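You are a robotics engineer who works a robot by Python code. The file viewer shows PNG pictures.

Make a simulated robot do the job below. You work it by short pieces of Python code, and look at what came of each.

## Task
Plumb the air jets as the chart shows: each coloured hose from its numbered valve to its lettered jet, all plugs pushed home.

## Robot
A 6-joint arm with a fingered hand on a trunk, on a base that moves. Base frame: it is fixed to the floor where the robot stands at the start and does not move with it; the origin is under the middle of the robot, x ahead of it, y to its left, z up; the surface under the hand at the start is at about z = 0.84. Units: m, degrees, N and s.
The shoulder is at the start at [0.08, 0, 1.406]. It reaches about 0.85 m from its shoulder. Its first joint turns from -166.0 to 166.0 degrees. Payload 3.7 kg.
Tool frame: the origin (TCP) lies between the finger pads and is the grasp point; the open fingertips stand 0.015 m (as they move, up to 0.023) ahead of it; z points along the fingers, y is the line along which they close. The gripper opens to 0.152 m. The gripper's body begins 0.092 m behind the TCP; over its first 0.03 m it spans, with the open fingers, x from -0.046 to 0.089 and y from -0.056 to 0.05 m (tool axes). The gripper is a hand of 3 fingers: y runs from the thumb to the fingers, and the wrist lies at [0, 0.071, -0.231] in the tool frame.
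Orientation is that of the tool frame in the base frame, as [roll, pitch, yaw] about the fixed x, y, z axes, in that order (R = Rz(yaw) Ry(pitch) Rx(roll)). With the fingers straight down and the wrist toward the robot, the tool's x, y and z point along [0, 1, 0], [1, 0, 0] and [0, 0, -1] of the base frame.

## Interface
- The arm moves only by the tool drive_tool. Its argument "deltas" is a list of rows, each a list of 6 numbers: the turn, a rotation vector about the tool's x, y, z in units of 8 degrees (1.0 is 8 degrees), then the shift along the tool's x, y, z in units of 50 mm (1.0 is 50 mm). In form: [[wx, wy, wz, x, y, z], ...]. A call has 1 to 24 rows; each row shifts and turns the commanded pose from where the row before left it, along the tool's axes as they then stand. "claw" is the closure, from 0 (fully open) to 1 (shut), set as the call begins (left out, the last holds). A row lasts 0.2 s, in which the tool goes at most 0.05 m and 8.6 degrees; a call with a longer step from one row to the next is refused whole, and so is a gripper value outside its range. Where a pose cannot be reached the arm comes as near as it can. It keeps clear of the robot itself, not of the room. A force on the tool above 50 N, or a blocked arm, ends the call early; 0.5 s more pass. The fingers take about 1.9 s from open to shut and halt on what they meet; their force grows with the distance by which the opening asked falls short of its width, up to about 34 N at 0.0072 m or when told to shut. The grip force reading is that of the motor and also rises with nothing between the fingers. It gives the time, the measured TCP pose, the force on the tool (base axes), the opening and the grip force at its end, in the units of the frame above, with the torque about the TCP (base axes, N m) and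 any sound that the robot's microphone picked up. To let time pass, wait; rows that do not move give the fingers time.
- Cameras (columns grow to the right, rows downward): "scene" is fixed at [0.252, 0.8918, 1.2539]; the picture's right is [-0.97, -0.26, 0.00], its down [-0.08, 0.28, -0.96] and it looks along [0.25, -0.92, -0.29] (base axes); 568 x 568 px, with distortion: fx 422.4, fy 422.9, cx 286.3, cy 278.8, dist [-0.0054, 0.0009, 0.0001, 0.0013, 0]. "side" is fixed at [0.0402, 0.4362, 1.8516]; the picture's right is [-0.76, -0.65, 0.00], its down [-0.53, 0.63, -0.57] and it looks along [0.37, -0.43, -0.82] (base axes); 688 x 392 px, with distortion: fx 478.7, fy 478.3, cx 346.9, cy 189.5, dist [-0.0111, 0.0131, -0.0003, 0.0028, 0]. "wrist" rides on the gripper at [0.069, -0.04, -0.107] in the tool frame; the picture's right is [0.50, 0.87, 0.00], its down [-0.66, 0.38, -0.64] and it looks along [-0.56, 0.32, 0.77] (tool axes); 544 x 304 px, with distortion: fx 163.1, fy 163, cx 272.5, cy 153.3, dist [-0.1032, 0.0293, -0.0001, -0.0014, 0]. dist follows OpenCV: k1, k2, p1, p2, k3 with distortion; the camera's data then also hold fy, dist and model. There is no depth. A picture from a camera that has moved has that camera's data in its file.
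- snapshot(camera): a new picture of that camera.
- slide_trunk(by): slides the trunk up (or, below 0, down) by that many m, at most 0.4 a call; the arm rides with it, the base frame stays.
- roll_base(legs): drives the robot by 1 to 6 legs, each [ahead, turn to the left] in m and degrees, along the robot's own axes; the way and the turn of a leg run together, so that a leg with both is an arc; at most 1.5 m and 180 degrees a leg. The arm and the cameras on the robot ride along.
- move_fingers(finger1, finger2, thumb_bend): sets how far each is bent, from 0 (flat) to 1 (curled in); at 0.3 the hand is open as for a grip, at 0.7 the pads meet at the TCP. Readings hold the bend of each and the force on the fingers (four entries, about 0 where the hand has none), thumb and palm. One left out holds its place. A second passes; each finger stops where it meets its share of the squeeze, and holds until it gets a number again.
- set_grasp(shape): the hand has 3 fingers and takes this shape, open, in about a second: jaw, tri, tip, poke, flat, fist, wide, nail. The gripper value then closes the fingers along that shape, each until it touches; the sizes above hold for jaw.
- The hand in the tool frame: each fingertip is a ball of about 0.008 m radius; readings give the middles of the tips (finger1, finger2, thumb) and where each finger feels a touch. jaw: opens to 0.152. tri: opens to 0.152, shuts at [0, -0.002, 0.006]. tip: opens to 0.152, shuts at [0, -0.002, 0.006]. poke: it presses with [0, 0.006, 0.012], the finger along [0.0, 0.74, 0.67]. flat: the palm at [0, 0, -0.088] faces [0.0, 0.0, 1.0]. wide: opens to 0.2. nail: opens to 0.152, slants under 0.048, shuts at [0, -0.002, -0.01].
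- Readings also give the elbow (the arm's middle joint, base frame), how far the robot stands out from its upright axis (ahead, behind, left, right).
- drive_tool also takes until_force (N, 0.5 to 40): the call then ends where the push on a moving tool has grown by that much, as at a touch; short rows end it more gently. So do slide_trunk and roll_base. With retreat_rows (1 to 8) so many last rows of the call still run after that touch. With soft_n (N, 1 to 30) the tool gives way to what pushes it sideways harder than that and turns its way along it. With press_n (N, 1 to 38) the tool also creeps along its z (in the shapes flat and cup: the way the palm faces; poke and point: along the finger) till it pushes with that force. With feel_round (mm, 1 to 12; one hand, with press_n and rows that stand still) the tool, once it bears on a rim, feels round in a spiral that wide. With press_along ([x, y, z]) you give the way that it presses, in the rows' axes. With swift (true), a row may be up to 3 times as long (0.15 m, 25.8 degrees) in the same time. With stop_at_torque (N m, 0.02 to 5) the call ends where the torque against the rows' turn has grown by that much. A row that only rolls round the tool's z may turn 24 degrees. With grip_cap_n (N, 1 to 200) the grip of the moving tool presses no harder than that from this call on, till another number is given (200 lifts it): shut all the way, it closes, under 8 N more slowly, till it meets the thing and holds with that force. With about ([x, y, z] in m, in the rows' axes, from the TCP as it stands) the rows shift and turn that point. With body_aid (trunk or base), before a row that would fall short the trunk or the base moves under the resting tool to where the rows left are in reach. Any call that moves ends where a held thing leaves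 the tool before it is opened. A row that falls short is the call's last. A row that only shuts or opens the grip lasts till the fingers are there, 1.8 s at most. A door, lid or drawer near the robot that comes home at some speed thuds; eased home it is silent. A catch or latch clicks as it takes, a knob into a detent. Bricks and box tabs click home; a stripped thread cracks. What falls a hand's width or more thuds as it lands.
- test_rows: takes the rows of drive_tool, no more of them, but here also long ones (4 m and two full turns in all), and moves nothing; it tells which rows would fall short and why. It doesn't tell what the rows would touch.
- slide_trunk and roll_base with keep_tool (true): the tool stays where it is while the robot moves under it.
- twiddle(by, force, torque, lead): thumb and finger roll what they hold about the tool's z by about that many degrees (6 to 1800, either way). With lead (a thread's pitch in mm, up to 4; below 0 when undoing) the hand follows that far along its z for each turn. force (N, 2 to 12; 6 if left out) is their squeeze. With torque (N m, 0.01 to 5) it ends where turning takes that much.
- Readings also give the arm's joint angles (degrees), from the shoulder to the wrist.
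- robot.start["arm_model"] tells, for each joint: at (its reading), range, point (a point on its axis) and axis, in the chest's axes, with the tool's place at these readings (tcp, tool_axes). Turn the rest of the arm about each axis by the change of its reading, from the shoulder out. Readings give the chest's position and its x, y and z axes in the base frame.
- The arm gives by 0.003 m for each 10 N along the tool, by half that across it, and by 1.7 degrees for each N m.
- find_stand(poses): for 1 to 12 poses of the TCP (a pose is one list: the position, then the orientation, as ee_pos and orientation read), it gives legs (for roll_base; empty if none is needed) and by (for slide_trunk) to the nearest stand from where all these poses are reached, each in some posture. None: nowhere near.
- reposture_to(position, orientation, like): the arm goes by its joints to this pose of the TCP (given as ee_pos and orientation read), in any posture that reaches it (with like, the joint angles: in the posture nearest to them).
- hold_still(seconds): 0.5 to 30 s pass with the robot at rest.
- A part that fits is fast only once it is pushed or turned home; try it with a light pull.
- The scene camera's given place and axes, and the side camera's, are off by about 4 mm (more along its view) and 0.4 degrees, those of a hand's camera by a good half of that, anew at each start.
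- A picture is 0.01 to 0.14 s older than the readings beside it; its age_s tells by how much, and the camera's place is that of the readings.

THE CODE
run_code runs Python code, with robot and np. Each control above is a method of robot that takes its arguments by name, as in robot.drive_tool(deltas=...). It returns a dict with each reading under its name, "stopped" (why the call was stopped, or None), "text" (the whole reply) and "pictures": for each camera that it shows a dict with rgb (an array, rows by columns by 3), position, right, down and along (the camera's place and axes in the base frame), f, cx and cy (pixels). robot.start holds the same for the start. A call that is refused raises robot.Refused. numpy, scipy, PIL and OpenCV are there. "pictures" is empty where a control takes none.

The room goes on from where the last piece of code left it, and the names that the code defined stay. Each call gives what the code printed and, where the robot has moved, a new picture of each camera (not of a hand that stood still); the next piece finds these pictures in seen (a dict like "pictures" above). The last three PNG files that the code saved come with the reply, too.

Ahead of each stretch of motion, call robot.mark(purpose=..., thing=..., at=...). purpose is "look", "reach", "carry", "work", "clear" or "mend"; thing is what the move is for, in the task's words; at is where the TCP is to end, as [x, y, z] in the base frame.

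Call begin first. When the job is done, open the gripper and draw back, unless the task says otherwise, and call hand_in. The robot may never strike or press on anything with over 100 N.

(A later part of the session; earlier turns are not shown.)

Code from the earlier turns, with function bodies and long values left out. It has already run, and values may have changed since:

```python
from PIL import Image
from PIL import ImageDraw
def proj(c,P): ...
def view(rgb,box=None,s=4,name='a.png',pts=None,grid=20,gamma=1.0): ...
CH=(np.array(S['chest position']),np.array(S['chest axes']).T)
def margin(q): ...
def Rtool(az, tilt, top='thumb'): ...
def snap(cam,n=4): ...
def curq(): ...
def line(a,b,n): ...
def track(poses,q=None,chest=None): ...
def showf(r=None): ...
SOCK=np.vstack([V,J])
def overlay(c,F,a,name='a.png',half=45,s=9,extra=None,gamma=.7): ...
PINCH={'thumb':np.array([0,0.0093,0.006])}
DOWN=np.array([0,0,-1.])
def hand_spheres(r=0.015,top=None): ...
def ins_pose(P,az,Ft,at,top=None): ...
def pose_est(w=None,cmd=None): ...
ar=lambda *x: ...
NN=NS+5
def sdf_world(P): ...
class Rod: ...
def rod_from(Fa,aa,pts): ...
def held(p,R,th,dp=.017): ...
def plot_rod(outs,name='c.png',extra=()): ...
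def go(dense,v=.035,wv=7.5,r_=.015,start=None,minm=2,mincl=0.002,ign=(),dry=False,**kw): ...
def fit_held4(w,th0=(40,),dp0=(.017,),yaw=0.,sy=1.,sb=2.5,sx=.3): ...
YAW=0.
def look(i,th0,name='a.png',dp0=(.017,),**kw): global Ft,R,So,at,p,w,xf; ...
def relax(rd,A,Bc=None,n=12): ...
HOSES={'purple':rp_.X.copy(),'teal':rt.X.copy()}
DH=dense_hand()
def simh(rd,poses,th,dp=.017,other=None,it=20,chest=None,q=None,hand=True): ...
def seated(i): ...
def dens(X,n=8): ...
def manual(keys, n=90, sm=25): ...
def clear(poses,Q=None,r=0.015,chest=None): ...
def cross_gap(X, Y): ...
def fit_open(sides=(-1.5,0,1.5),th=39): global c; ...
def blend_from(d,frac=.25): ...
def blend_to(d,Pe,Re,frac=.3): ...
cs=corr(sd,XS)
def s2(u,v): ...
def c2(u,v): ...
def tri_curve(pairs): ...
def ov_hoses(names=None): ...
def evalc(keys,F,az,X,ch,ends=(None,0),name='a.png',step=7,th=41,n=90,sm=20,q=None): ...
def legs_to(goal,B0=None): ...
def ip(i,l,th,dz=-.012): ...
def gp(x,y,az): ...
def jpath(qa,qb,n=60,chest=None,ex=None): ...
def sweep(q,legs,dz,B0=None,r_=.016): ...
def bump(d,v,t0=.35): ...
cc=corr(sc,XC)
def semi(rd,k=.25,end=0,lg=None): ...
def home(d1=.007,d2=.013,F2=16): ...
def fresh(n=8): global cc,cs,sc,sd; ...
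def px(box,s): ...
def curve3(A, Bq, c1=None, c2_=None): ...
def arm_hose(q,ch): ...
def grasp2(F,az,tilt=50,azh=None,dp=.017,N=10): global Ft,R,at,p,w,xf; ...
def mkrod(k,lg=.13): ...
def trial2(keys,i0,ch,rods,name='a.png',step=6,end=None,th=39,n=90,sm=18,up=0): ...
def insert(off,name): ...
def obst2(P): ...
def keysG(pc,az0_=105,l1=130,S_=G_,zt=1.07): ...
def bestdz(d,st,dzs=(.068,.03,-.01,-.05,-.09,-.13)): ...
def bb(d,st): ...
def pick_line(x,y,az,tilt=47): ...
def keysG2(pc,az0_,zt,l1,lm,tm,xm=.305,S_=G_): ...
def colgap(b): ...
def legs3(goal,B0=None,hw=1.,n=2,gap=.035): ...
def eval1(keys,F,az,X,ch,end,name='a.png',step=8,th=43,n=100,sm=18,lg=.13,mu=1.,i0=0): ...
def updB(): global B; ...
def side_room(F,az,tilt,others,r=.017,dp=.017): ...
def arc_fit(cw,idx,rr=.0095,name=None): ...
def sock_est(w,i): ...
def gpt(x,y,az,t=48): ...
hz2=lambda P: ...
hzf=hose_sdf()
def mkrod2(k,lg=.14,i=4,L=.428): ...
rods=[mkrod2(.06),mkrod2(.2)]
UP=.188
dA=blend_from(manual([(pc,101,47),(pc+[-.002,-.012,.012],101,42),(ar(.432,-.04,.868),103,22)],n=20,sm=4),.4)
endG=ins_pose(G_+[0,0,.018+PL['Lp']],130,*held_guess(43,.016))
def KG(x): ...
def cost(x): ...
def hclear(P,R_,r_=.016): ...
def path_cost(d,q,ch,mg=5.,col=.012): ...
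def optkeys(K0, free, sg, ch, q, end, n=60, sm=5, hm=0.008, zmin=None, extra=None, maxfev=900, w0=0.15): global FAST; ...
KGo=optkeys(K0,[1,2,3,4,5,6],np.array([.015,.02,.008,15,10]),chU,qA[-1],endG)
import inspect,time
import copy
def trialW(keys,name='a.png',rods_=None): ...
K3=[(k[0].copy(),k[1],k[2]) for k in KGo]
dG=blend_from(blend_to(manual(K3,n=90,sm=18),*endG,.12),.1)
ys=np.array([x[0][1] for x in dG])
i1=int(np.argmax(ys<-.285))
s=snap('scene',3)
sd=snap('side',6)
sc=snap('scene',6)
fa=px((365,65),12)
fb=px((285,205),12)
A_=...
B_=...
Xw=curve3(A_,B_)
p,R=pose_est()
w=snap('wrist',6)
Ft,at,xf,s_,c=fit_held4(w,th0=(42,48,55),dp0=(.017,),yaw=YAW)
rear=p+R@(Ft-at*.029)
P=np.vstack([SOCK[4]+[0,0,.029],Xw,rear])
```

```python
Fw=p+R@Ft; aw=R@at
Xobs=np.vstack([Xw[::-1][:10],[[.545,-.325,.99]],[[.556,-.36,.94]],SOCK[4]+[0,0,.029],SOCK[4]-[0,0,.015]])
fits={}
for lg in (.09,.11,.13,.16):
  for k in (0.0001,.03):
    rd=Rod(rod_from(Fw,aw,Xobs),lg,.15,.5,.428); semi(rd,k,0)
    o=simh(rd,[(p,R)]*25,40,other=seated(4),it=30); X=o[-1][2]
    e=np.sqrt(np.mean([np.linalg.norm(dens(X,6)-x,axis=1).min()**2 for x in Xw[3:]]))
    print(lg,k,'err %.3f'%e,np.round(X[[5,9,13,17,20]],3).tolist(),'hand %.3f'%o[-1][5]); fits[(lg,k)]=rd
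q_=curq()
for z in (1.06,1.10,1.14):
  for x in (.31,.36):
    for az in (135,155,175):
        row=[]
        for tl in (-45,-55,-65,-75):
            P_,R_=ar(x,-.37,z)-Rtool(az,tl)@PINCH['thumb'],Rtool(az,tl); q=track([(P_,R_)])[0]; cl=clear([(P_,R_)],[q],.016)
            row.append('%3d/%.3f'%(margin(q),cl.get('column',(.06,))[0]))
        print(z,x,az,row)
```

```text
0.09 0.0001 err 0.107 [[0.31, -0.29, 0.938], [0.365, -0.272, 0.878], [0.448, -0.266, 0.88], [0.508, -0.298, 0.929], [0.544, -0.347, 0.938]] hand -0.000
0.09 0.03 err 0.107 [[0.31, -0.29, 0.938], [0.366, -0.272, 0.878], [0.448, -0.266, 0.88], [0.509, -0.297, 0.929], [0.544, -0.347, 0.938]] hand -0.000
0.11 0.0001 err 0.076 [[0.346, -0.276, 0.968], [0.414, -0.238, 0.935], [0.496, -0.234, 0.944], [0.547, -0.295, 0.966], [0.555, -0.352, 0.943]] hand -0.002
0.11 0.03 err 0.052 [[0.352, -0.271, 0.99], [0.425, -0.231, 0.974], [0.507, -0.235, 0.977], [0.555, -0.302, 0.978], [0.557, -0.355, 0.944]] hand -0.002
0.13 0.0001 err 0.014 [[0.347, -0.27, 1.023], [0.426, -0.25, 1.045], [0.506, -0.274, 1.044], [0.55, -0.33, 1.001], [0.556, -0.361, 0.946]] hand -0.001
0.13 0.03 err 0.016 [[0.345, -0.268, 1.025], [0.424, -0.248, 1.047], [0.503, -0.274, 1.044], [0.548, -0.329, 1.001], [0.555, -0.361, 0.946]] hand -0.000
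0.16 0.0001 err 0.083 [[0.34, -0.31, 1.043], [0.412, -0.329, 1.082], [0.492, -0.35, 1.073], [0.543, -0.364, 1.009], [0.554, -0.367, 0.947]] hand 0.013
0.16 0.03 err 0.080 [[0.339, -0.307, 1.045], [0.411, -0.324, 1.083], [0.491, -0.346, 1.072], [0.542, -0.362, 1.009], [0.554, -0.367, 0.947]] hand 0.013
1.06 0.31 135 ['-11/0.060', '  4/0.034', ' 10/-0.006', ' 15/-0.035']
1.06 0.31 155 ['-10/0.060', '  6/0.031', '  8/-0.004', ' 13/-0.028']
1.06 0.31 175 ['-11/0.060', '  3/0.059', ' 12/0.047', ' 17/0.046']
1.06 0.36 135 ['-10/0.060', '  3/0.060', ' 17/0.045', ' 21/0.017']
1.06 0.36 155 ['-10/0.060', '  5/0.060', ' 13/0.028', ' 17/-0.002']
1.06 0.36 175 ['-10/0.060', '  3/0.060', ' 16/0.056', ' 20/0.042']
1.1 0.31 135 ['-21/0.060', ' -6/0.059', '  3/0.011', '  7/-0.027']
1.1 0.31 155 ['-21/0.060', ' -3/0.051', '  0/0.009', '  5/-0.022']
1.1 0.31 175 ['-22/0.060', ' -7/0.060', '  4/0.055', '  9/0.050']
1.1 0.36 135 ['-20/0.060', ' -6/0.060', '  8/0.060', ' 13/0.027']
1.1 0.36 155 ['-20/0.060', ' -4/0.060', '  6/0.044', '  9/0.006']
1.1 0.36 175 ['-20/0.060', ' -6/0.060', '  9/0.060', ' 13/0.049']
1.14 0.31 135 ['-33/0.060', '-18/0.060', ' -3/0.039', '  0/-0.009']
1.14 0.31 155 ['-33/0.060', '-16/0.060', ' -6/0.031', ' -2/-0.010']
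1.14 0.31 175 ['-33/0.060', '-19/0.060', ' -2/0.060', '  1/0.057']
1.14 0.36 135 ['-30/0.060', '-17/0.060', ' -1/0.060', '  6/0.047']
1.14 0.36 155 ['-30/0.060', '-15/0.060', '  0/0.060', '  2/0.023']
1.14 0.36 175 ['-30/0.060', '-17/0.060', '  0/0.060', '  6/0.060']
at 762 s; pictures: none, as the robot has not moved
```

```python
def pinch_of(P,R_): return P+R_@PINCH['thumb']
pc=pinch_of(p,R); print(pc)
rW=[fits[(.13,.0001)]]
for lg in (.12,):
    r2=copy.deepcopy(fits[(.13,.0001)]); semi(r2,.0001,0,lg); simh(r2,[(p,R)]*10,40,other=seated(4)); rW.append(r2)
endG=ins_pose(SOCK[16]+[0,0,.033],130,Ft,at); print(endG[0],pinch_of(*endG))
def trialW(keys,name='a.png',rods_=None,end=None):
    d=blend_from(blend_to(manual(keys,n=70,sm=14),*(end or endG),.15),.1)
    Qd=track(d)
    print('margin',np.round([margin(x) for x in Qd[::6]]),'min %.1f'%min(margin(x) for x in Qd),'q3',np.round(np.nanmin(Qd[:,2])),clear(d,Qd,.016),'hoses',[hclear(*x)[0] for x in d[::6]],'arm',min(arm_hose(q,CH) for q in Qd[::4]))
    fin=[]
    for rd in (rods_ or rW):
        rd=copy.deepcopy(rd)
        o=simh(rd,d+[d[-1]]*6,40,other=seated(4),it=25); fin.append(o[-1][2])
        print([ (cross_gap(x[2],HOSES['black']),cross_gap(x[2],HOSES['purple'])) for x in o[::5]])
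        print('mid',[tuple(np.round(x[2][12,1:],2).tolist()) for x in o[::8]])
        if len(fin)==1: o1=o
    plot_rod(o1[::6]+[o1[-1]],name,extra=list(HOSES.values())+fin); return d,fin
Kh=[(pc,128,-47.6),(ar(.305,-.295,1.04),150,-58),(ar(.325,-.33,1.09),172,-66),(ar(.325,-.42,1.09),172,-66),(ar(.32,-.48,1.04),160,-58),(ar(.34,-.47,.97),140,-46),(ar(.353,-.44,.94),130,-41),(pinch_of(*endG),130,-40)]
d,fin=trialW(Kh)
```

```text
[ 0.2954 -0.299   0.9875]
[ 0.346  -0.4222  0.9247] [ 0.353  -0.4303  0.9238]
margin [ 9. 13.  7.  4.  6. 10. 11. 12. 13. 13. 12. 12.] min 4.0 q3 102.0 {'jet': (0.0399, 69, 4), 'plugs': (0.0189, 69, 4), 'column': (-0.0308, 12, 16)} hoses [0.054, 0.062, 0.068, 0.07, 0.072, 0.068, 0.059, 0.045, 0.037, 0.017, -0.009, 0.005] arm 0.111
[(None, None), (None, None), (None, None), (None, None), (None, None), (None, None), (None, None), (None, None), (0.04, None), (-0.014, None), (-0.03, None), (-0.035, None), (-0.039, None), (-0.051, None), (-0.074, -0.061), (-0.074, -0.061)]
mid [(-0.26, 1.05), (-0.23, 0.96), (-0.24, 0.97), (-0.26, 0.98), (-0.28, 0.99), (-0.3, 0.99), (-0.31, 0.99), (-0.3, 0.97), (-0.28, 0.96), (-0.26, 0.95)]
[(None, None), (None, None), (None, None), (None, None), (None, None), (None, None), (None, None), (None, None), (-0.029, None), (-0.066, None), (-0.078, None), (-0.082, None), (-0.093, None), (-0.106, None), (-0.122, -0.069), (-0.122, -0.069)]
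mid [(-0.25, 1.03), (-0.25, 0.93), (-0.25, 0.95), (-0.26, 0.97), (-0.29, 0.97), (-0.31, 0.97), (-0.32, 0.95), (-0.31, 0.94), (-0.28, 0.92), (-0.27, 0.91)]
at 762 s; pictures: a.png
```

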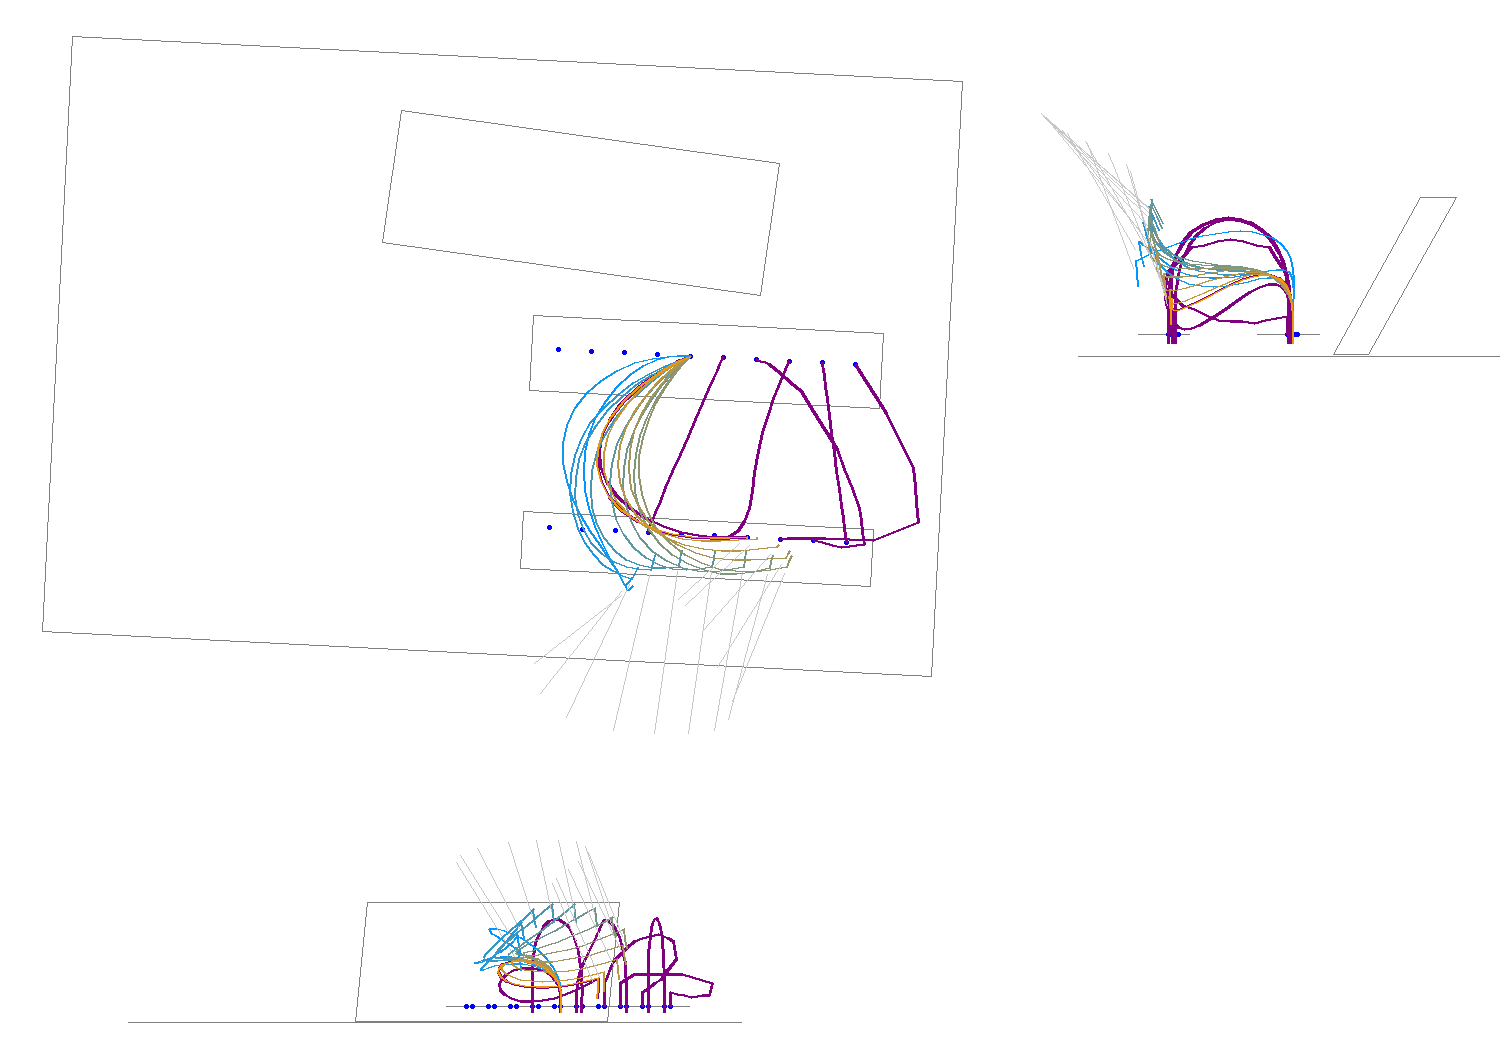

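```python
Xb_=HOSES['black']
for lg in (.13,.14,.15,.16):
    X=Xb_.copy(); u=np.linspace(0,1,len(X)); X[:,1]+=.03*np.clip((X[:,2]-.92)/.15,0,1)
    rd=Rod(X,lg,.15,.5,.428); semi(rd,.0001,0); relax(rd,seated(5),seated(13),40); j=rd.X[:,2].argmax(); print('black',lg,np.round(rd.X[j],3),np.round(rd.X[3:6],3).tolist())
for lg in (.13,.14,.15,.16):
    rd=copy.deepcopy(rods[0]); semi(rd,.0001,0,lg)
    simh(rd,dA[::2],43,other=seated(4),hand=False)
    simh(rd,line(dA[-1],(dA[-1][0]+[0,0,UP],dA[-1][1]),8),43,other=seated(4),hand=False)
    o=simh(rd,dG[:i1+1]+[(p,R)]*10,41,other=seated(4),q=np.array([3.1,28,83.5,65.9,-107.2,105.9])); X=o[-1][2]
    e=np.sqrt(np.mean([np.linalg.norm(dens(X,6)-x,axis=1).min()**2 for x in Xw[3:]]))
    print(lg,'err %.3f'%e,np.round(X[[5,9,13,17,20]],3).tolist(),'hand %.3f'%o[-1][5],[round(x[5],3) for x in o[::6]])
# black hose as it stands now
view(sd['rgb'],(385,45,465,165),s=9,name='a.png',grid=10)
```

```text
black 0.13 [ 0.418 -0.255  0.974] [[0.555, -0.383, 0.9], [0.556, -0.362, 0.897], [0.556, -0.341, 0.895]]
black 0.14 [ 0.43  -0.258  0.999] [[0.556, -0.383, 0.909], [0.559, -0.363, 0.914], [0.56, -0.342, 0.92]]
black 0.15 [ 0.457 -0.29   1.042] [[0.555, -0.39, 0.92], [0.557, -0.376, 0.937], [0.557, -0.363, 0.953]]
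black 0.16 [ 0.452 -0.361  1.062] [[0.551, -0.403, 0.926], [0.548, -0.402, 0.947], [0.544, -0.4, 0.968]]
0.13 err 0.064 [[0.323, -0.247, 0.974], [0.397, -0.214, 0.957], [0.477, -0.238, 0.968], [0.529, -0.303, 0.974], [0.55, -0.354, 0.944]] hand -0.002 [np.float64(0.012), np.float64(0.005), np.float64(-0.0), np.float64(-0.002), np.float64(-0.002), np.float64(-0.001), np.float64(-0.003), np.float64(-0.004), np.float64(-0.004), np.float64(-0.003), np.float64(-0.002)]
0.14 err 0.021 [[0.347, -0.271, 1.025], [0.425, -0.256, 1.052], [0.504, -0.282, 1.05], [0.549, -0.334, 1.003], [0.555, -0.362, 0.946]] hand -0.000 [np.float64(0.014), np.float64(0.007), np.float64(0.0), np.float64(-0.0), np.float64(-0.0), np.float64(-0.0), np.float64(-0.001), np.float64(-0.0), np.float64(-0.0), np.float64(-0.0), np.float64(-0.0)]
0.15 err 0.062 [[0.344, -0.295, 1.04], [0.419, -0.301, 1.078], [0.498, -0.326, 1.07], [0.547, -0.354, 1.009], [0.555, -0.365, 0.947]] hand 0.009 [np.float64(0.012), np.float64(0.012), np.float64(0.012), np.float64(0.011), np.float64(0.009), np.float64(0.007), np.float64(0.006), np.float64(0.006), np.float64(0.006), np.float64(0.008), np.float64(0.009)]
0.16 err 0.083 [[0.34, -0.31, 1.043], [0.412, -0.329, 1.082], [0.492, -0.35, 1.073], [0.544, -0.364, 1.009], [0.554, -0.367, 0.947]] hand 0.014 [np.float64(0.012), np.float64(0.011), np.float64(0.011), np.float64(0.012), np.float64(0.012), np.float64(0.012), np.float64(0.013), np.float64(0.013), np.float64(0.013), np.float64(0.013), np.float64(0.014)]
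at 762 s; pictures: a.png
```

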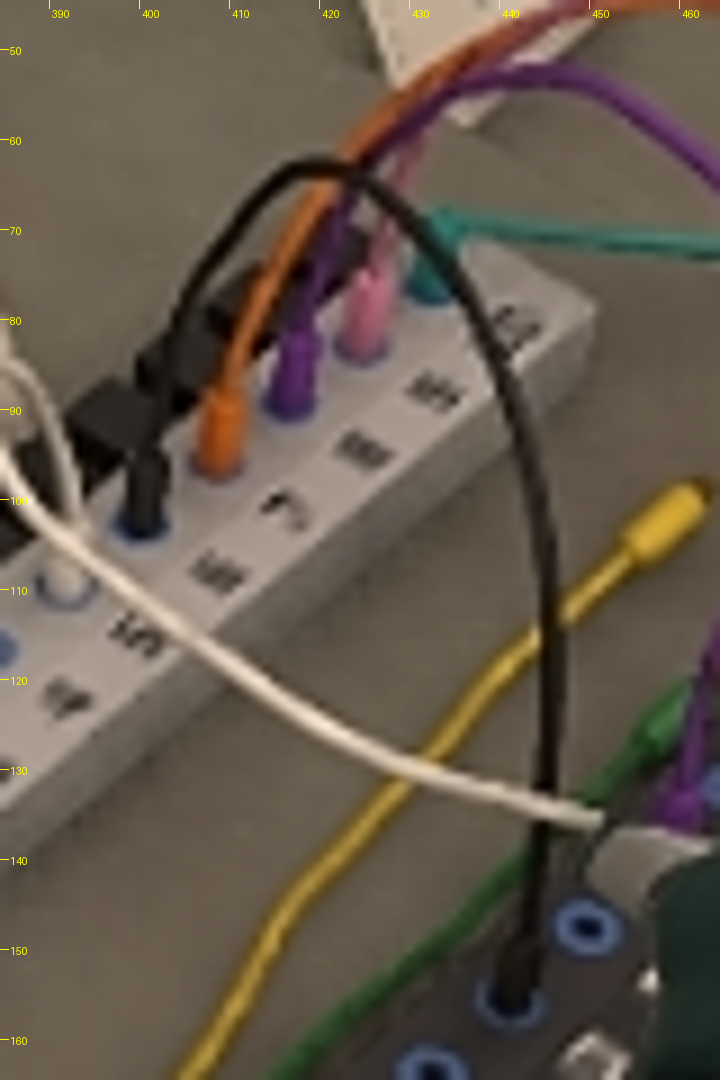

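```python
def fe(x,y,z,az,tl,ch=None):
    R_=Rtool(az,tl); P_=ar(x,y,z)-R_@PINCH['thumb']; q=track([(P_,R_)],chest=ch)[0]; cl=clear([(P_,R_)],[q],.016,ch)
    return '%3d/%3d/%3d'%(margin(q),1000*cl.get('column',(.06,))[0],1000*hclear(P_,R_)[0])
for z in (1.0,1.04):
 for (x,y) in ((.29,-.30),(.29,-.37),(.29,-.45)):
    for az in (80,95,110,125):
        print(z,x,y,az,[fe(x,y,z,az,tl) for tl in (-35,-45,-52,-60)])
for az in (90,100,110,120,130): print(az,fe(.353,-.43,.924,az,-40),fe(.353,-.43,.895,az,-40))
```

```text
1.0 0.29 -0.3 80 [' -3/ 60/ 44', ' -1/ 60/ 45', '  0/ 60/ 46', '  0/ 60/ 46']
1.0 0.29 -0.3 95 [' -5/ 60/ 48', ' -1/ 60/ 49', '  1/ 60/ 50', '  3/ 60/ 51']
1.0 0.29 -0.3 110 [' -6/ 60/ 52', '  0/ 60/ 54', '  4/ 58/ 55', '  8/ 53/ 56']
1.0 0.29 -0.3 125 [' -8/ 60/ 58', '  2/ 35/ 60', '  9/ 19/ 61', ' 15/  8/ 61']
1.0 0.29 -0.37 80 [' -4/ 60/ 44', '  0/ 60/ 43', '  1/ 60/ 38', '  4/ 60/ 33']
1.0 0.29 -0.37 95 [' -6/ 60/ 46', '  0/ 60/ 42', '  4/ 60/ 40', '  8/ 60/ 38']
1.0 0.29 -0.37 110 [' -8/ 60/ 46', '  1/ 60/ 46', '  8/ 51/ 46', ' 14/ 36/ 46']
1.0 0.29 -0.37 125 [' -9/ 60/ 51', '  3/ 43/ 52', ' 12/ 19/ 53', ' 20/ -3/ 53']
1.0 0.29 -0.45 80 [' -4/ 60/ 15', '  1/ 60/ -2', '  5/ 60/-10', '  9/ 60/ -9']
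1.0 0.29 -0.45 95 [' -7/ 60/ 28', '  1/ 60/ 18', '  7/ 60/ 11', ' 14/ 60/  4']
1.0 0.29 -0.45 110 [' -8/ 60/ 31', '  2/ 60/ 31', ' 11/ 60/ 31', ' 20/ 50/ 32']
1.0 0.29 -0.45 125 [' -9/ 60/ 35', '  3/ 60/ 37', ' 14/ 54/ 38', ' 23/ 29/ 39']
1.04 0.29 -0.3 80 ['-12/ 60/ 62', '-10/ 60/ 62', ' -9/ 60/ 63', ' -7/ 60/ 63']
1.04 0.29 -0.3 95 ['-14/ 60/ 64', '-10/ 60/ 65', ' -7/ 60/ 66', ' -4/ 60/ 66']
1.04 0.29 -0.3 110 ['-16/ 60/ 68', ' -9/ 60/ 69', ' -4/ 60/ 70', '  0/ 60/ 71']
1.04 0.29 -0.3 125 ['-18/ 60/ 73', ' -7/ 52/ 74', '  0/ 33/ 74', '  6/ 17/ 74']
1.04 0.29 -0.37 80 ['-13/ 60/ 63', ' -9/ 60/ 62', ' -6/ 60/ 58', ' -3/ 60/ 54']
1.04 0.29 -0.37 95 ['-15/ 60/ 65', ' -9/ 60/ 62', ' -4/ 60/ 60', '  0/ 60/ 58']
1.04 0.29 -0.37 110 ['-17/ 60/ 66', ' -8/ 60/ 65', ' -1/ 60/ 64', '  6/ 46/ 64']
1.04 0.29 -0.37 125 ['-19/ 60/ 67', ' -6/ 60/ 67', '  3/ 32/ 68', ' 13/  4/ 68']
1.04 0.29 -0.45 80 ['-13/ 60/ 42', ' -7/ 60/ 23', ' -3/ 60/ 12', '  1/ 60/ -1']
1.04 0.29 -0.45 95 ['-15/ 60/ 48', ' -7/ 60/ 43', ' -1/ 60/ 34', '  6/ 60/ 25']
1.04 0.29 -0.45 110 ['-17/ 60/ 49', ' -6/ 60/ 49', '  1/ 60/ 49', ' 12/ 59/ 49']
1.04 0.29 -0.45 125 ['-18/ 60/ 51', ' -5/ 60/ 51', '  4/ 60/ 52', ' 15/ 37/ 52']
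90  15/ 60/-22  22/ 60/-27
100  15/ 60/ -8  21/ 60/-15
110  14/ 60/ -3  20/ 60/  0
120  14/ 60/  1  20/ 60/  4
130  13/ 60/  3  20/ 60/  7
at 762 s; pictures: none, as the robot has not moved
```

```python
from scipy.spatial import cKDTree
def mk_arch(name,ih,is_,lg=.16):
    # ih: socket of the hinged end, is_: socket of the stiff end
    X=HOSES[name].copy()
    if np.linalg.norm(X[0,:2]-SOCK[ih][:2])>np.linalg.norm(X[-1,:2]-SOCK[ih][:2]): X=X[::-1]
    if len(X)!=NN: X=rod_from(SOCK[ih],DOWN,np.vstack([X[X[:,2]>.91],SOCK[is_]+[0,0,.029],SOCK[is_]-[0,0,.015]]))
    rd=Rod(X,lg,.15,.4,.428); semi(rd,.0001,0); relax(rd,seated(ih),seated(is_),10); return [rd,seated(ih),seated(is_)]
def simm(rd,poses,th,other,arches,dp=.017,it=12,sub=2,rr_=.009):
    out=[]
    for i,(p_,R_) in enumerate(poses):
        C_=DH[0]@R_.T+p_; rr=DH[1]; hd=lambda P:(np.linalg.norm(P[:,None]-C_,axis=2)-rr).min(1)
        for s_ in range(sub):
            allr=[[rd,held(p_,R_,th,dp),other]]+arches
            for j,(r_,A,Bc) in enumerate(allr):
                tr=cKDTree(np.vstack([dens(x[0].X[1:-1],4) for k,x in enumerate(allr) if k!=j]))
                r_.sdf=lambda P,tr=tr:np.minimum(np.minimum(P[:,2]-np.where((np.abs(P[:,0]-.345)<.035)&(P[:,1]<-.19)|(np.abs(P[:,0]-.55)<.045)&(P[:,1]<-.2),.8753,.84),hd(P)),tr.query(P)[0]-rr_)
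                r_.kc=300. if j==0 else 100.
                r_.step(A,Bc,it=it); r_.sdf=sdf_world
        out.append((p_,R_,rd.X.copy(),[a[0].X.copy() for a in arches]))
    return out
aB=mk_arch('black',5,13); aP=mk_arch('purple',7,15,.17)
print(np.round(aB[0].X[12],3),np.round(aP[0].X[12],3))
def trialM(keys,name='a.png',lg=.138,end=None,n=50,sm=8):
    d=blend_from(blend_to(manual(keys,n=n,sm=sm),*(end or endG),.15),.1); Qd=track(d)
    print('margin',np.round([margin(x) for x in Qd[::4]]),'min %.1f'%min(margin(x) for x in Qd),clear(d,Qd,.016),'hoses',[hclear(*x)[0] for x in d[::5]])
    rd=copy.deepcopy(rW[0]); semi(rd,.0001,0,lg); rd.mu=.4; ar_=copy.deepcopy([aB,aP])
    o=simm(rd,[d[0]]*3+d+[d[-1]]*4,40,seated(4),ar_)
    print('white',[tuple(np.round(x[2][12,1:],2).tolist()) for x in o[::6]+[o[-1]]]); print('black',[tuple(np.round(x[3][0][12,1:],2).tolist()) for x in o[::6]+[o[-1]]])
    plot_rod(o[::5]+[o[-1]],name,extra=o[-1][3]); return d,o
t0=time.time()
Ka=[(pc,128,-47.6),(ar(.30,-.305,.98),105,-46),(ar(.295,-.34,.98),97,-46),(ar(.29,-.40,.985),102,-47),(ar(.295,-.455,.98),115,-47),(ar(.345,-.455,.947),125,-42),(pinch_of(*endG),130,-40)]
d,o=trialM(Ka); print(time.time()-t0)
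Kb_=[(pc,128,-47.6)]+K3[4:7]+[(pinch_of(*endG),130,-40)]
d,o=trialM(Kb_,'b.png')
```

```text
[ 0.452 -0.361  1.062] [ 0.449 -0.434  1.062]
margin [ 9.  6.  5.  5.  5.  5.  6.  8.  9. 10. 11. 12. 13.] min 4.7 {'jet': (0.0399, 49, 4), 'plugs': (0.0189, 49, 4), 'column': (0.0243, 0, 16)} hoses [0.054, 0.044, 0.034, 0.028, 0.035, 0.031, 0.024, 0.013, -0.012, -0.001]
white [(-0.27, 1.05), (-0.27, 1.05), (-0.3, 1.07), (-0.31, 1.07), (-0.33, 1.07), (-0.34, 1.07), (-0.35, 1.07), (-0.35, 1.07), (-0.35, 1.07), (-0.35, 1.07), (-0.35, 1.07)]
black [(-0.36, 1.06), (-0.36, 1.06), (-0.36, 1.06), (-0.36, 1.06), (-0.36, 1.06), (-0.36, 1.06), (-0.36, 1.06), (-0.36, 1.06), (-0.36, 1.06), (-0.36, 1.06), (-0.36, 1.06)]
2.1344218254089355
margin [ 9.  9. 10. 10. 10. 11. 12. 12. 13. 14. 15. 15. 14.] min 8.6 {'jet': (0.0399, 49, 4), 'plugs': (0.0189, 49, 4), 'column': (0.0147, 8, 16)} hoses [0.054, 0.046, 0.048, 0.057, 0.048, 0.037, 0.03, 0.012, -0.008, 0.004]
white [(-0.27, 1.05), (-0.27, 1.05), (-0.28, 1.06), (-0.29, 1.06), (-0.31, 1.06), (-0.32, 1.06), (-0.34, 1.06), (-0.34, 1.07), (-0.34, 1.07), (-0.35, 1.07), (-0.35, 1.07)]
black [(-0.36, 1.06), (-0.36, 1.06), (-0.36, 1.06), (-0.36, 1.06), (-0.36, 1.06), (-0.36, 1.06), (-0.36, 1.06), (-0.36, 1.06), (-0.36, 1.06), (-0.37, 1.06), (-0.37, 1.06)]
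at 762 s; pictures: a.png, b.png
```

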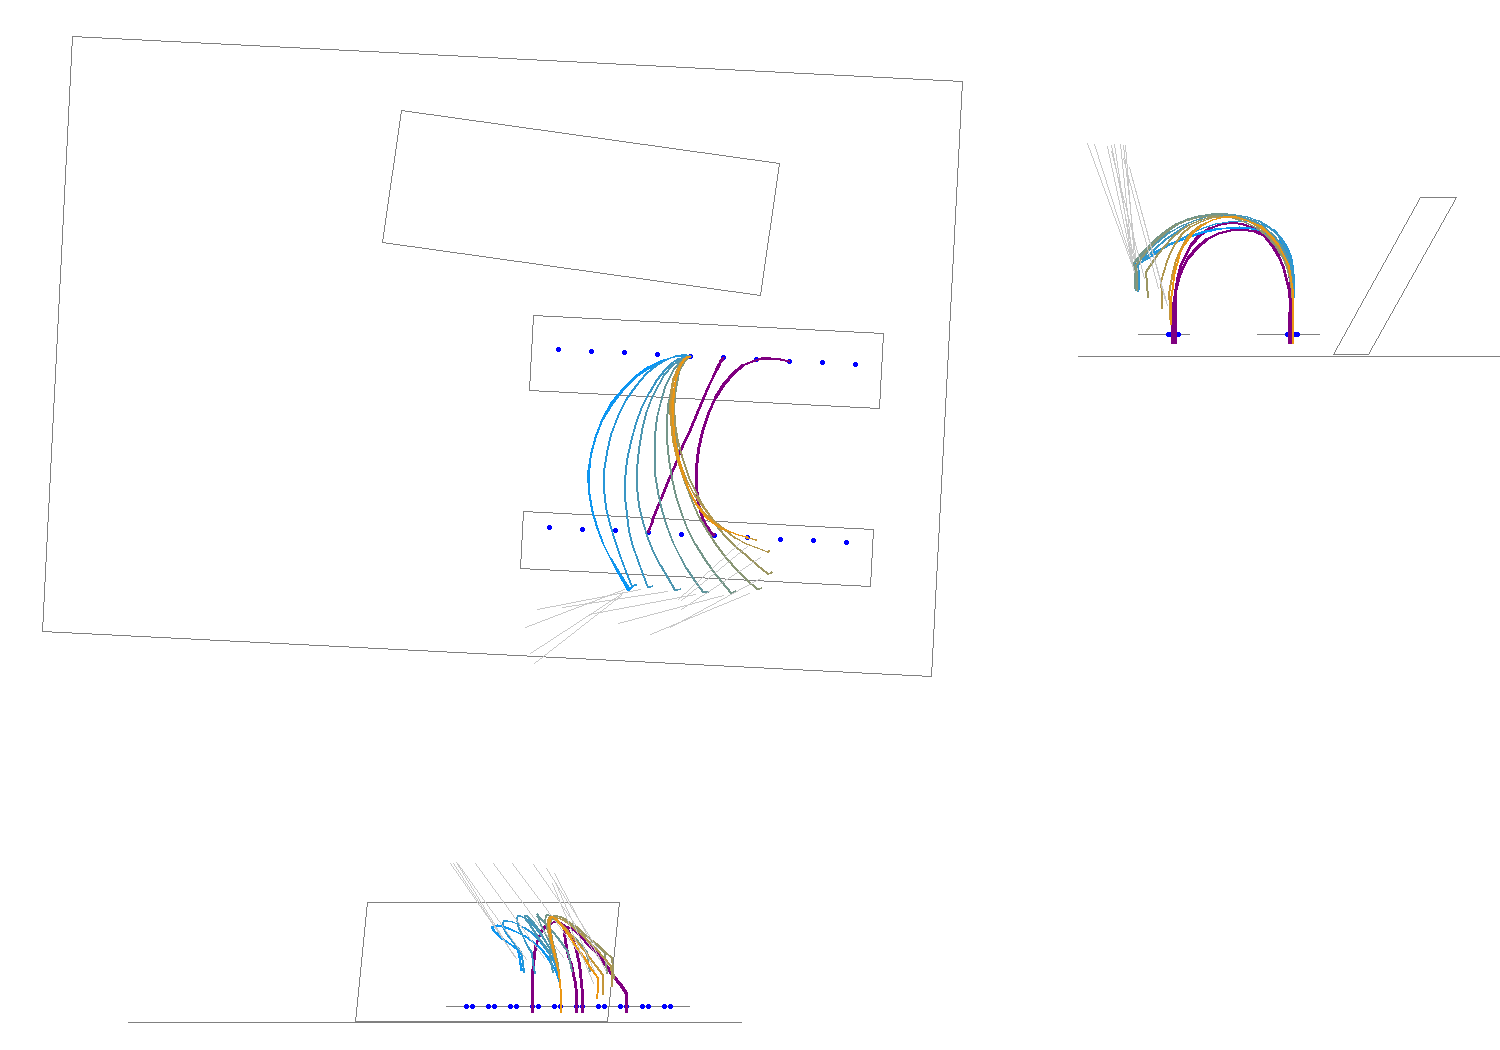

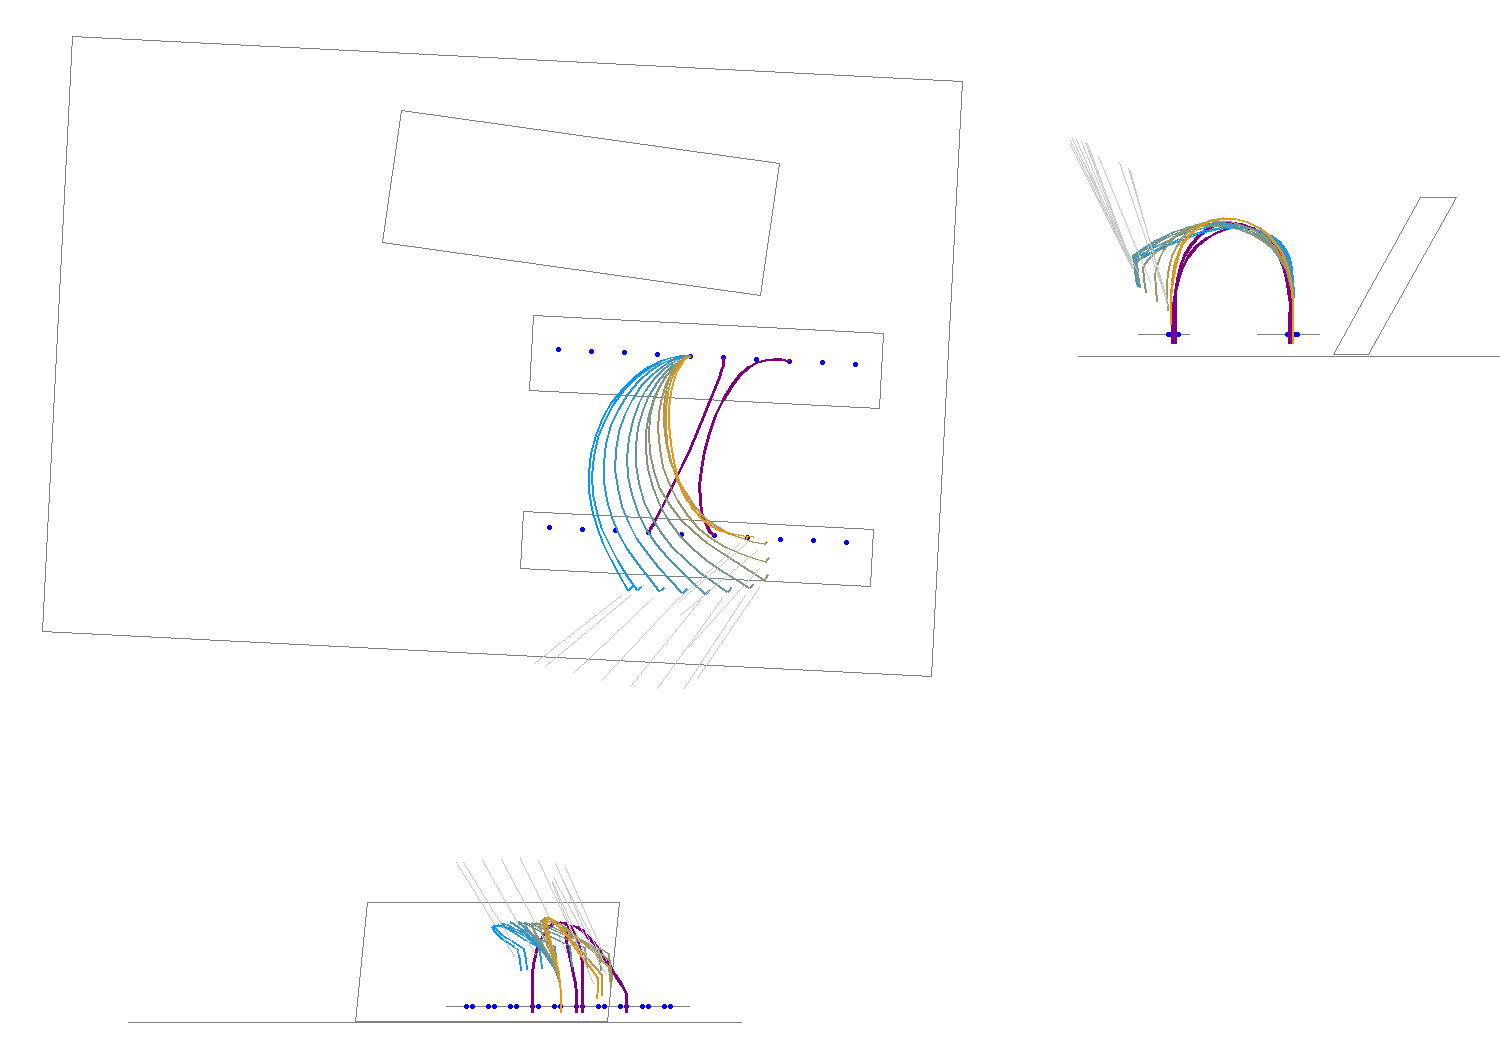

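```python
Ka=[(pc,128,-47.6),(ar(.299,-.303,.979),108,-46),(ar(.297,-.315,.976),92,-46),(ar(.295,-.335,.976),91,-46)]
d=blend_from(manual(Ka,n=30,sm=6),.15)
robot.mark(purpose='carry',thing='free plug of the white hose to jet G, over the black hose',at=[float(v) for v in endG[0]])
r=go(d,v=.02,wv=5,ign=('plugs',)); showf()
def ext2(b1=(340,10,560,200),b2=(270,160,440,320)):
    global sd,sc
    sd=snap('side',4); view(sd['rgb'],b1,s=5,name='a.png'); sc=snap('scene',4); view(sc['rgb'],b2,s=6,name='b.png')
ext2()
```

```text
rows 9 margin 4.7 step 5.6 q3min 113 {'column': (0.0303, 0, 16)} qend [   5.   -3.  114.   -6. -110.   89.]
t 763.9 stop None pos [0.2937, -0.324, 0.9751] rpy [134.0, 0.2, 0.7] F [-0.1, 0.3, -0.4] w 0.0366 ff 9.2 q [5.3, -3.4, 0.0, 113.6, -6.4, -110.5, 89.7] chest [-0.0583, -0.2314, 1.4724]
bend [0.67, 0.67, 1.0] forces [9.0, 9.6, 0.0, 0.0, 0.0, 0.0] tips [[0.012, 0.0069, 0.0041], [-0.0119, 0.0066, 0.0051], [0.0, 0.0288, -0.0392]] {'touch': [[0.0075, 0.0083, 0.0071], [-0.0055, 0.0084, 0.0065], None]}
at 764 s; pictures: scene, wrist, side, a.png, b.png
```

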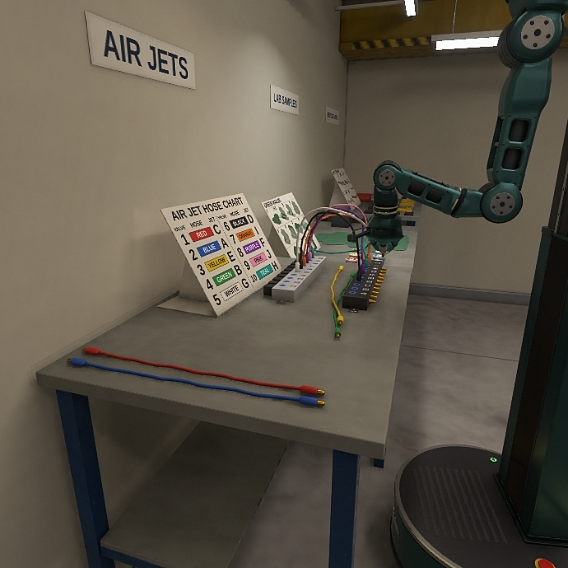

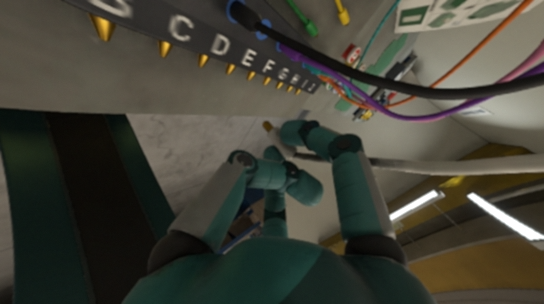

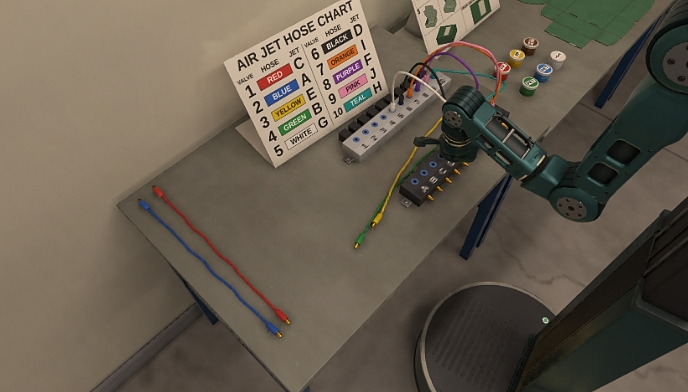

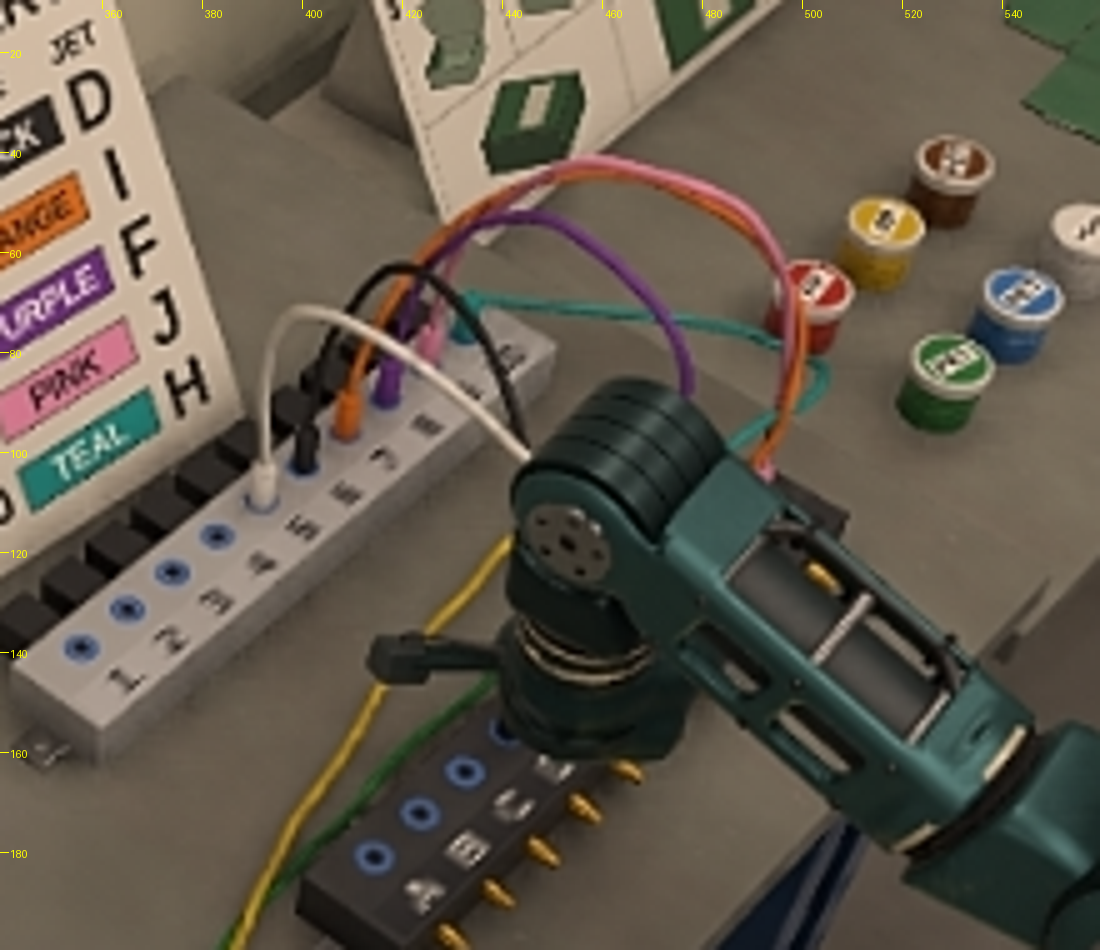

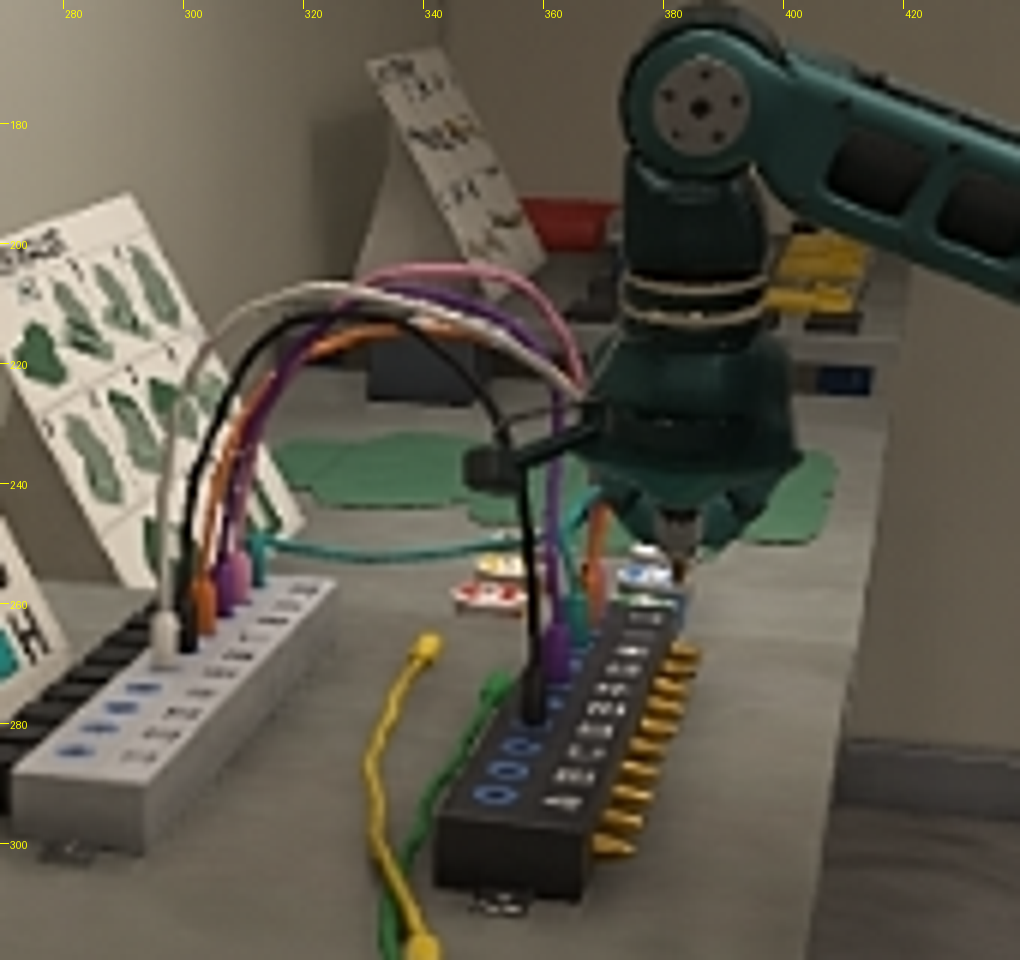

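```python
p,R=pose_est(); pc=pinch_of(p,R)
w=snap('wrist',6); Ft,at,xf,s_,c=fit_held4(w,th0=(36,42),dp0=(.017,),yaw=YAW); print(np.round(xf,1),s_)
endG=ins_pose(SOCK[16]+[0,0,.033],127,Ft,at); print(pinch_of(*endG))
Ka=[(pc,91,-46),(ar(.29,-.38,.985),95,-47),(ar(.29,-.425,.985),106,-47),(ar(.305,-.457,.972),117,-45),(ar(.342,-.452,.944),125,-41),(pinch_of(*endG),127,-39)]
d=blend_from(blend_to(manual(Ka,n=40,sm=6),*endG,.2),.1); Qd=track(d)
print('margin',np.round([margin(x) for x in Qd[::3]]),clear(d,Qd,.016)); print([hclear(*x)[:2] for x in d[::2]])
hp,hr=hand_spheres(.016); print(np.round(hp[12:],3),hr[12:])
```

```text
[39.7 16.8 -2.2 -0.4 -0. ] 0.42675665614517044
[ 0.3532 -0.4306  0.9235]
margin [ 5.  5.  5.  5.  6.  7.  8.  9.  9. 10. 10. 11. 13. 14.] {'jet': (0.0397, 39, 4), 'plugs': (0.0191, 39, 4)}
[(0.024, 7), (0.025, 7), (0.028, 7), (0.033, 7), (0.039, 7), (0.037, 3), (0.033, 3), (0.029, 3), (0.027, 5), (0.024, 5), (0.019, 6), (0.015, 6), (0.01, 7), (0.003, 7), (-0.006, 7), (-0.01, 7), (-0.004, 7), (-0.002, 9), (0.004, 9), (0.007, 24)]
[[ 0.     0.    -0.125]
 [ 0.072 -0.042 -0.11 ]
 [ 0.     0.026 -0.177]
 [ 0.     0.071 -0.231]] [0.046 0.018 0.035 0.048]
at 764 s; pictures: none, as the robot has not moved
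```

```python
Ka=[(pc,91,-46),(ar(.29,-.38,.985),95,-47),(ar(.288,-.43,.985),105,-47),(ar(.296,-.452,.958),118,-44),(ar(.325,-.445,.932),127,-40),(pinch_of(*endG),127,-39)]
d=blend_from(blend_to(manual(Ka,n=40,sm=6),*endG,.2),.1); print([hclear(*x)[:2] for x in d[::2]])
if min(hclear(*x)[0] for x in d)>-.002:
    r=go(d,v=.022,wv=5,ign=('plugs',)); showf(); ext2(); look(16,(36,42),name='c.png')
```

```text
[(0.024, 7), (0.025, 7), (0.028, 7), (0.033, 7), (0.039, 7), (0.038, 3), (0.033, 3), (0.03, 3), (0.028, 5), (0.027, 5), (0.024, 6), (0.021, 7), (0.017, 7), (0.012, 7), (0.005, 7), (-0.001, 7), (-0.009, 7), (-0.007, 7), (-0.002, 6), (0.006, 6)]
at 764 s; pictures: none, as the robot has not moved
```

```python
def plugclear(P_,R_):
    Fq=P_+R_@Ft; a=R_@at; pts=np.array([Fq+a*s for s in (.015,0,-.015,-.029)]); return float((hzf(pts)-np.array([.004,.007,.007,.007])).min())
best=[]
rs=np.random.RandomState(0); FAST=True
for t in range(250):
    k1=(ar(rs.uniform(.295,.33),rs.uniform(-.475,-.45),rs.uniform(.95,.98)),rs.uniform(112,135),rs.uniform(-47,-40))
    k2=(ar(rs.uniform(.345,.37),rs.uniform(-.458,-.44),rs.uniform(.93,.955)),rs.uniform(120,140),rs.uniform(-45,-36))
    Ka=[(pc,91,-46),(ar(.29,-.38,.985),95,-47),(ar(.288,-.43,.985),105,-47),k1,k2,(pinch_of(*endG),127,-39)]
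    d=blend_to(manual(Ka,n=40,sm=4),*endG,.12); c_=min(min(hclear(*x)[0],plugclear(*x)) for x in d[22:]); best.append((c_,t,Ka))
FAST=False; best.sort(key=lambda x:-x[0])
for b in best[:4]: print(round(b[0],4),[(np.round(k[0],3),round(k[1]),round(k[2])) for k in b[2][3:5]])
```

```text
-0.0061 [(array([ 0.329, -0.474,  0.978]), 118, -42), (array([ 0.345, -0.453,  0.949]), 131, -44)]
-0.0062 [(array([ 0.309, -0.464,  0.968]), 114, -41), (array([ 0.361, -0.445,  0.943]), 122, -41)]
-0.0064 [(array([ 0.324, -0.462,  0.951]), 123, -42), (array([ 0.358, -0.448,  0.936]), 137, -40)]
-0.0065 [(array([ 0.32 , -0.465,  0.951]), 122, -41), (array([ 0.355, -0.452,  0.955]), 133, -42)]
at 764 s; pictures: none, as the robot has not moved
```

```python
for b in (best[2],):
    d=blend_to(manual(b[2],n=40,sm=4),*endG,.12); print([(hclear(*x)[:2],round(plugclear(*x),3)) for x in d[24:]])
print(np.round(HOSES['purple'][-9:],3)); print(np.round(HOSES['teal'][-9:],3))
cs_=snap('side',4); cc_=snap('scene',4)
def ovh(names=None,name='b.png'):
    i1=view(cs_['rgb'],(330,0,540,200),4,None,gamma=.8); i2=view(cc_['rgb'],(260,170,420,330),5,None,gamma=.8)
    for im,c_,bx,s in ((i1,cs,(330,0),4),(i2,cc,(260,170),5)):
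        dr=ImageDraw.Draw(im)
        for n in (names or HOSES):
            for u in proj(c_,HOSES[n]):
                X=(u[0]+.5-bx[0])*s;Y=(u[1]+.5-bx[1])*s; dr.ellipse([X-1.5,Y-1.5,X+1.5,Y+1.5],fill=(255,255,255))
    W=Image.new('RGB',(i1.width+i2.width,800)); W.paste(i1,(0,0)); W.paste(i2,(i1.width,0)); W.save(name)
ovh()
```

```text
[((0.001, 7), 0.035), ((-0.002, 7), 0.03), ((-0.004, 7), 0.026), ((-0.004, 7), 0.022), ((-0.005, 7), 0.017), ((-0.006, 7), 0.013), ((-0.006, 7), 0.009), ((-0.006, 9), 0.006), ((-0.006, 9), 0.005), ((-0.003, 9), 0.007), ((-0.0, 9), 0.009), ((0.003, 9), 0.012), ((0.006, 9), 0.016), ((0.008, 9), 0.019), ((0.006, 24), 0.023), ((0.004, 24), 0.022)]
[[ 0.37  -0.427  1.03 ]
 [ 0.361 -0.421  1.011]
 [ 0.355 -0.413  0.991]
 [ 0.353 -0.405  0.97 ]
 [ 0.353 -0.4    0.948]
 [ 0.353 -0.397  0.926]
 [ 0.354 -0.395  0.904]
 [ 0.355 -0.394  0.882]
 [ 0.355 -0.394  0.86 ]]
[[ 0.351 -0.543  0.945]
 [ 0.351 -0.517  0.945]
 [ 0.352 -0.49   0.945]
 [ 0.352 -0.482  0.938]
 [ 0.351 -0.475  0.932]
 [ 0.351 -0.467  0.925]
 [ 0.351 -0.467  0.909]
 [ 0.351 -0.467  0.892]
 [ 0.351 -0.467  0.875]]
at 764 s; pictures: b.png
```

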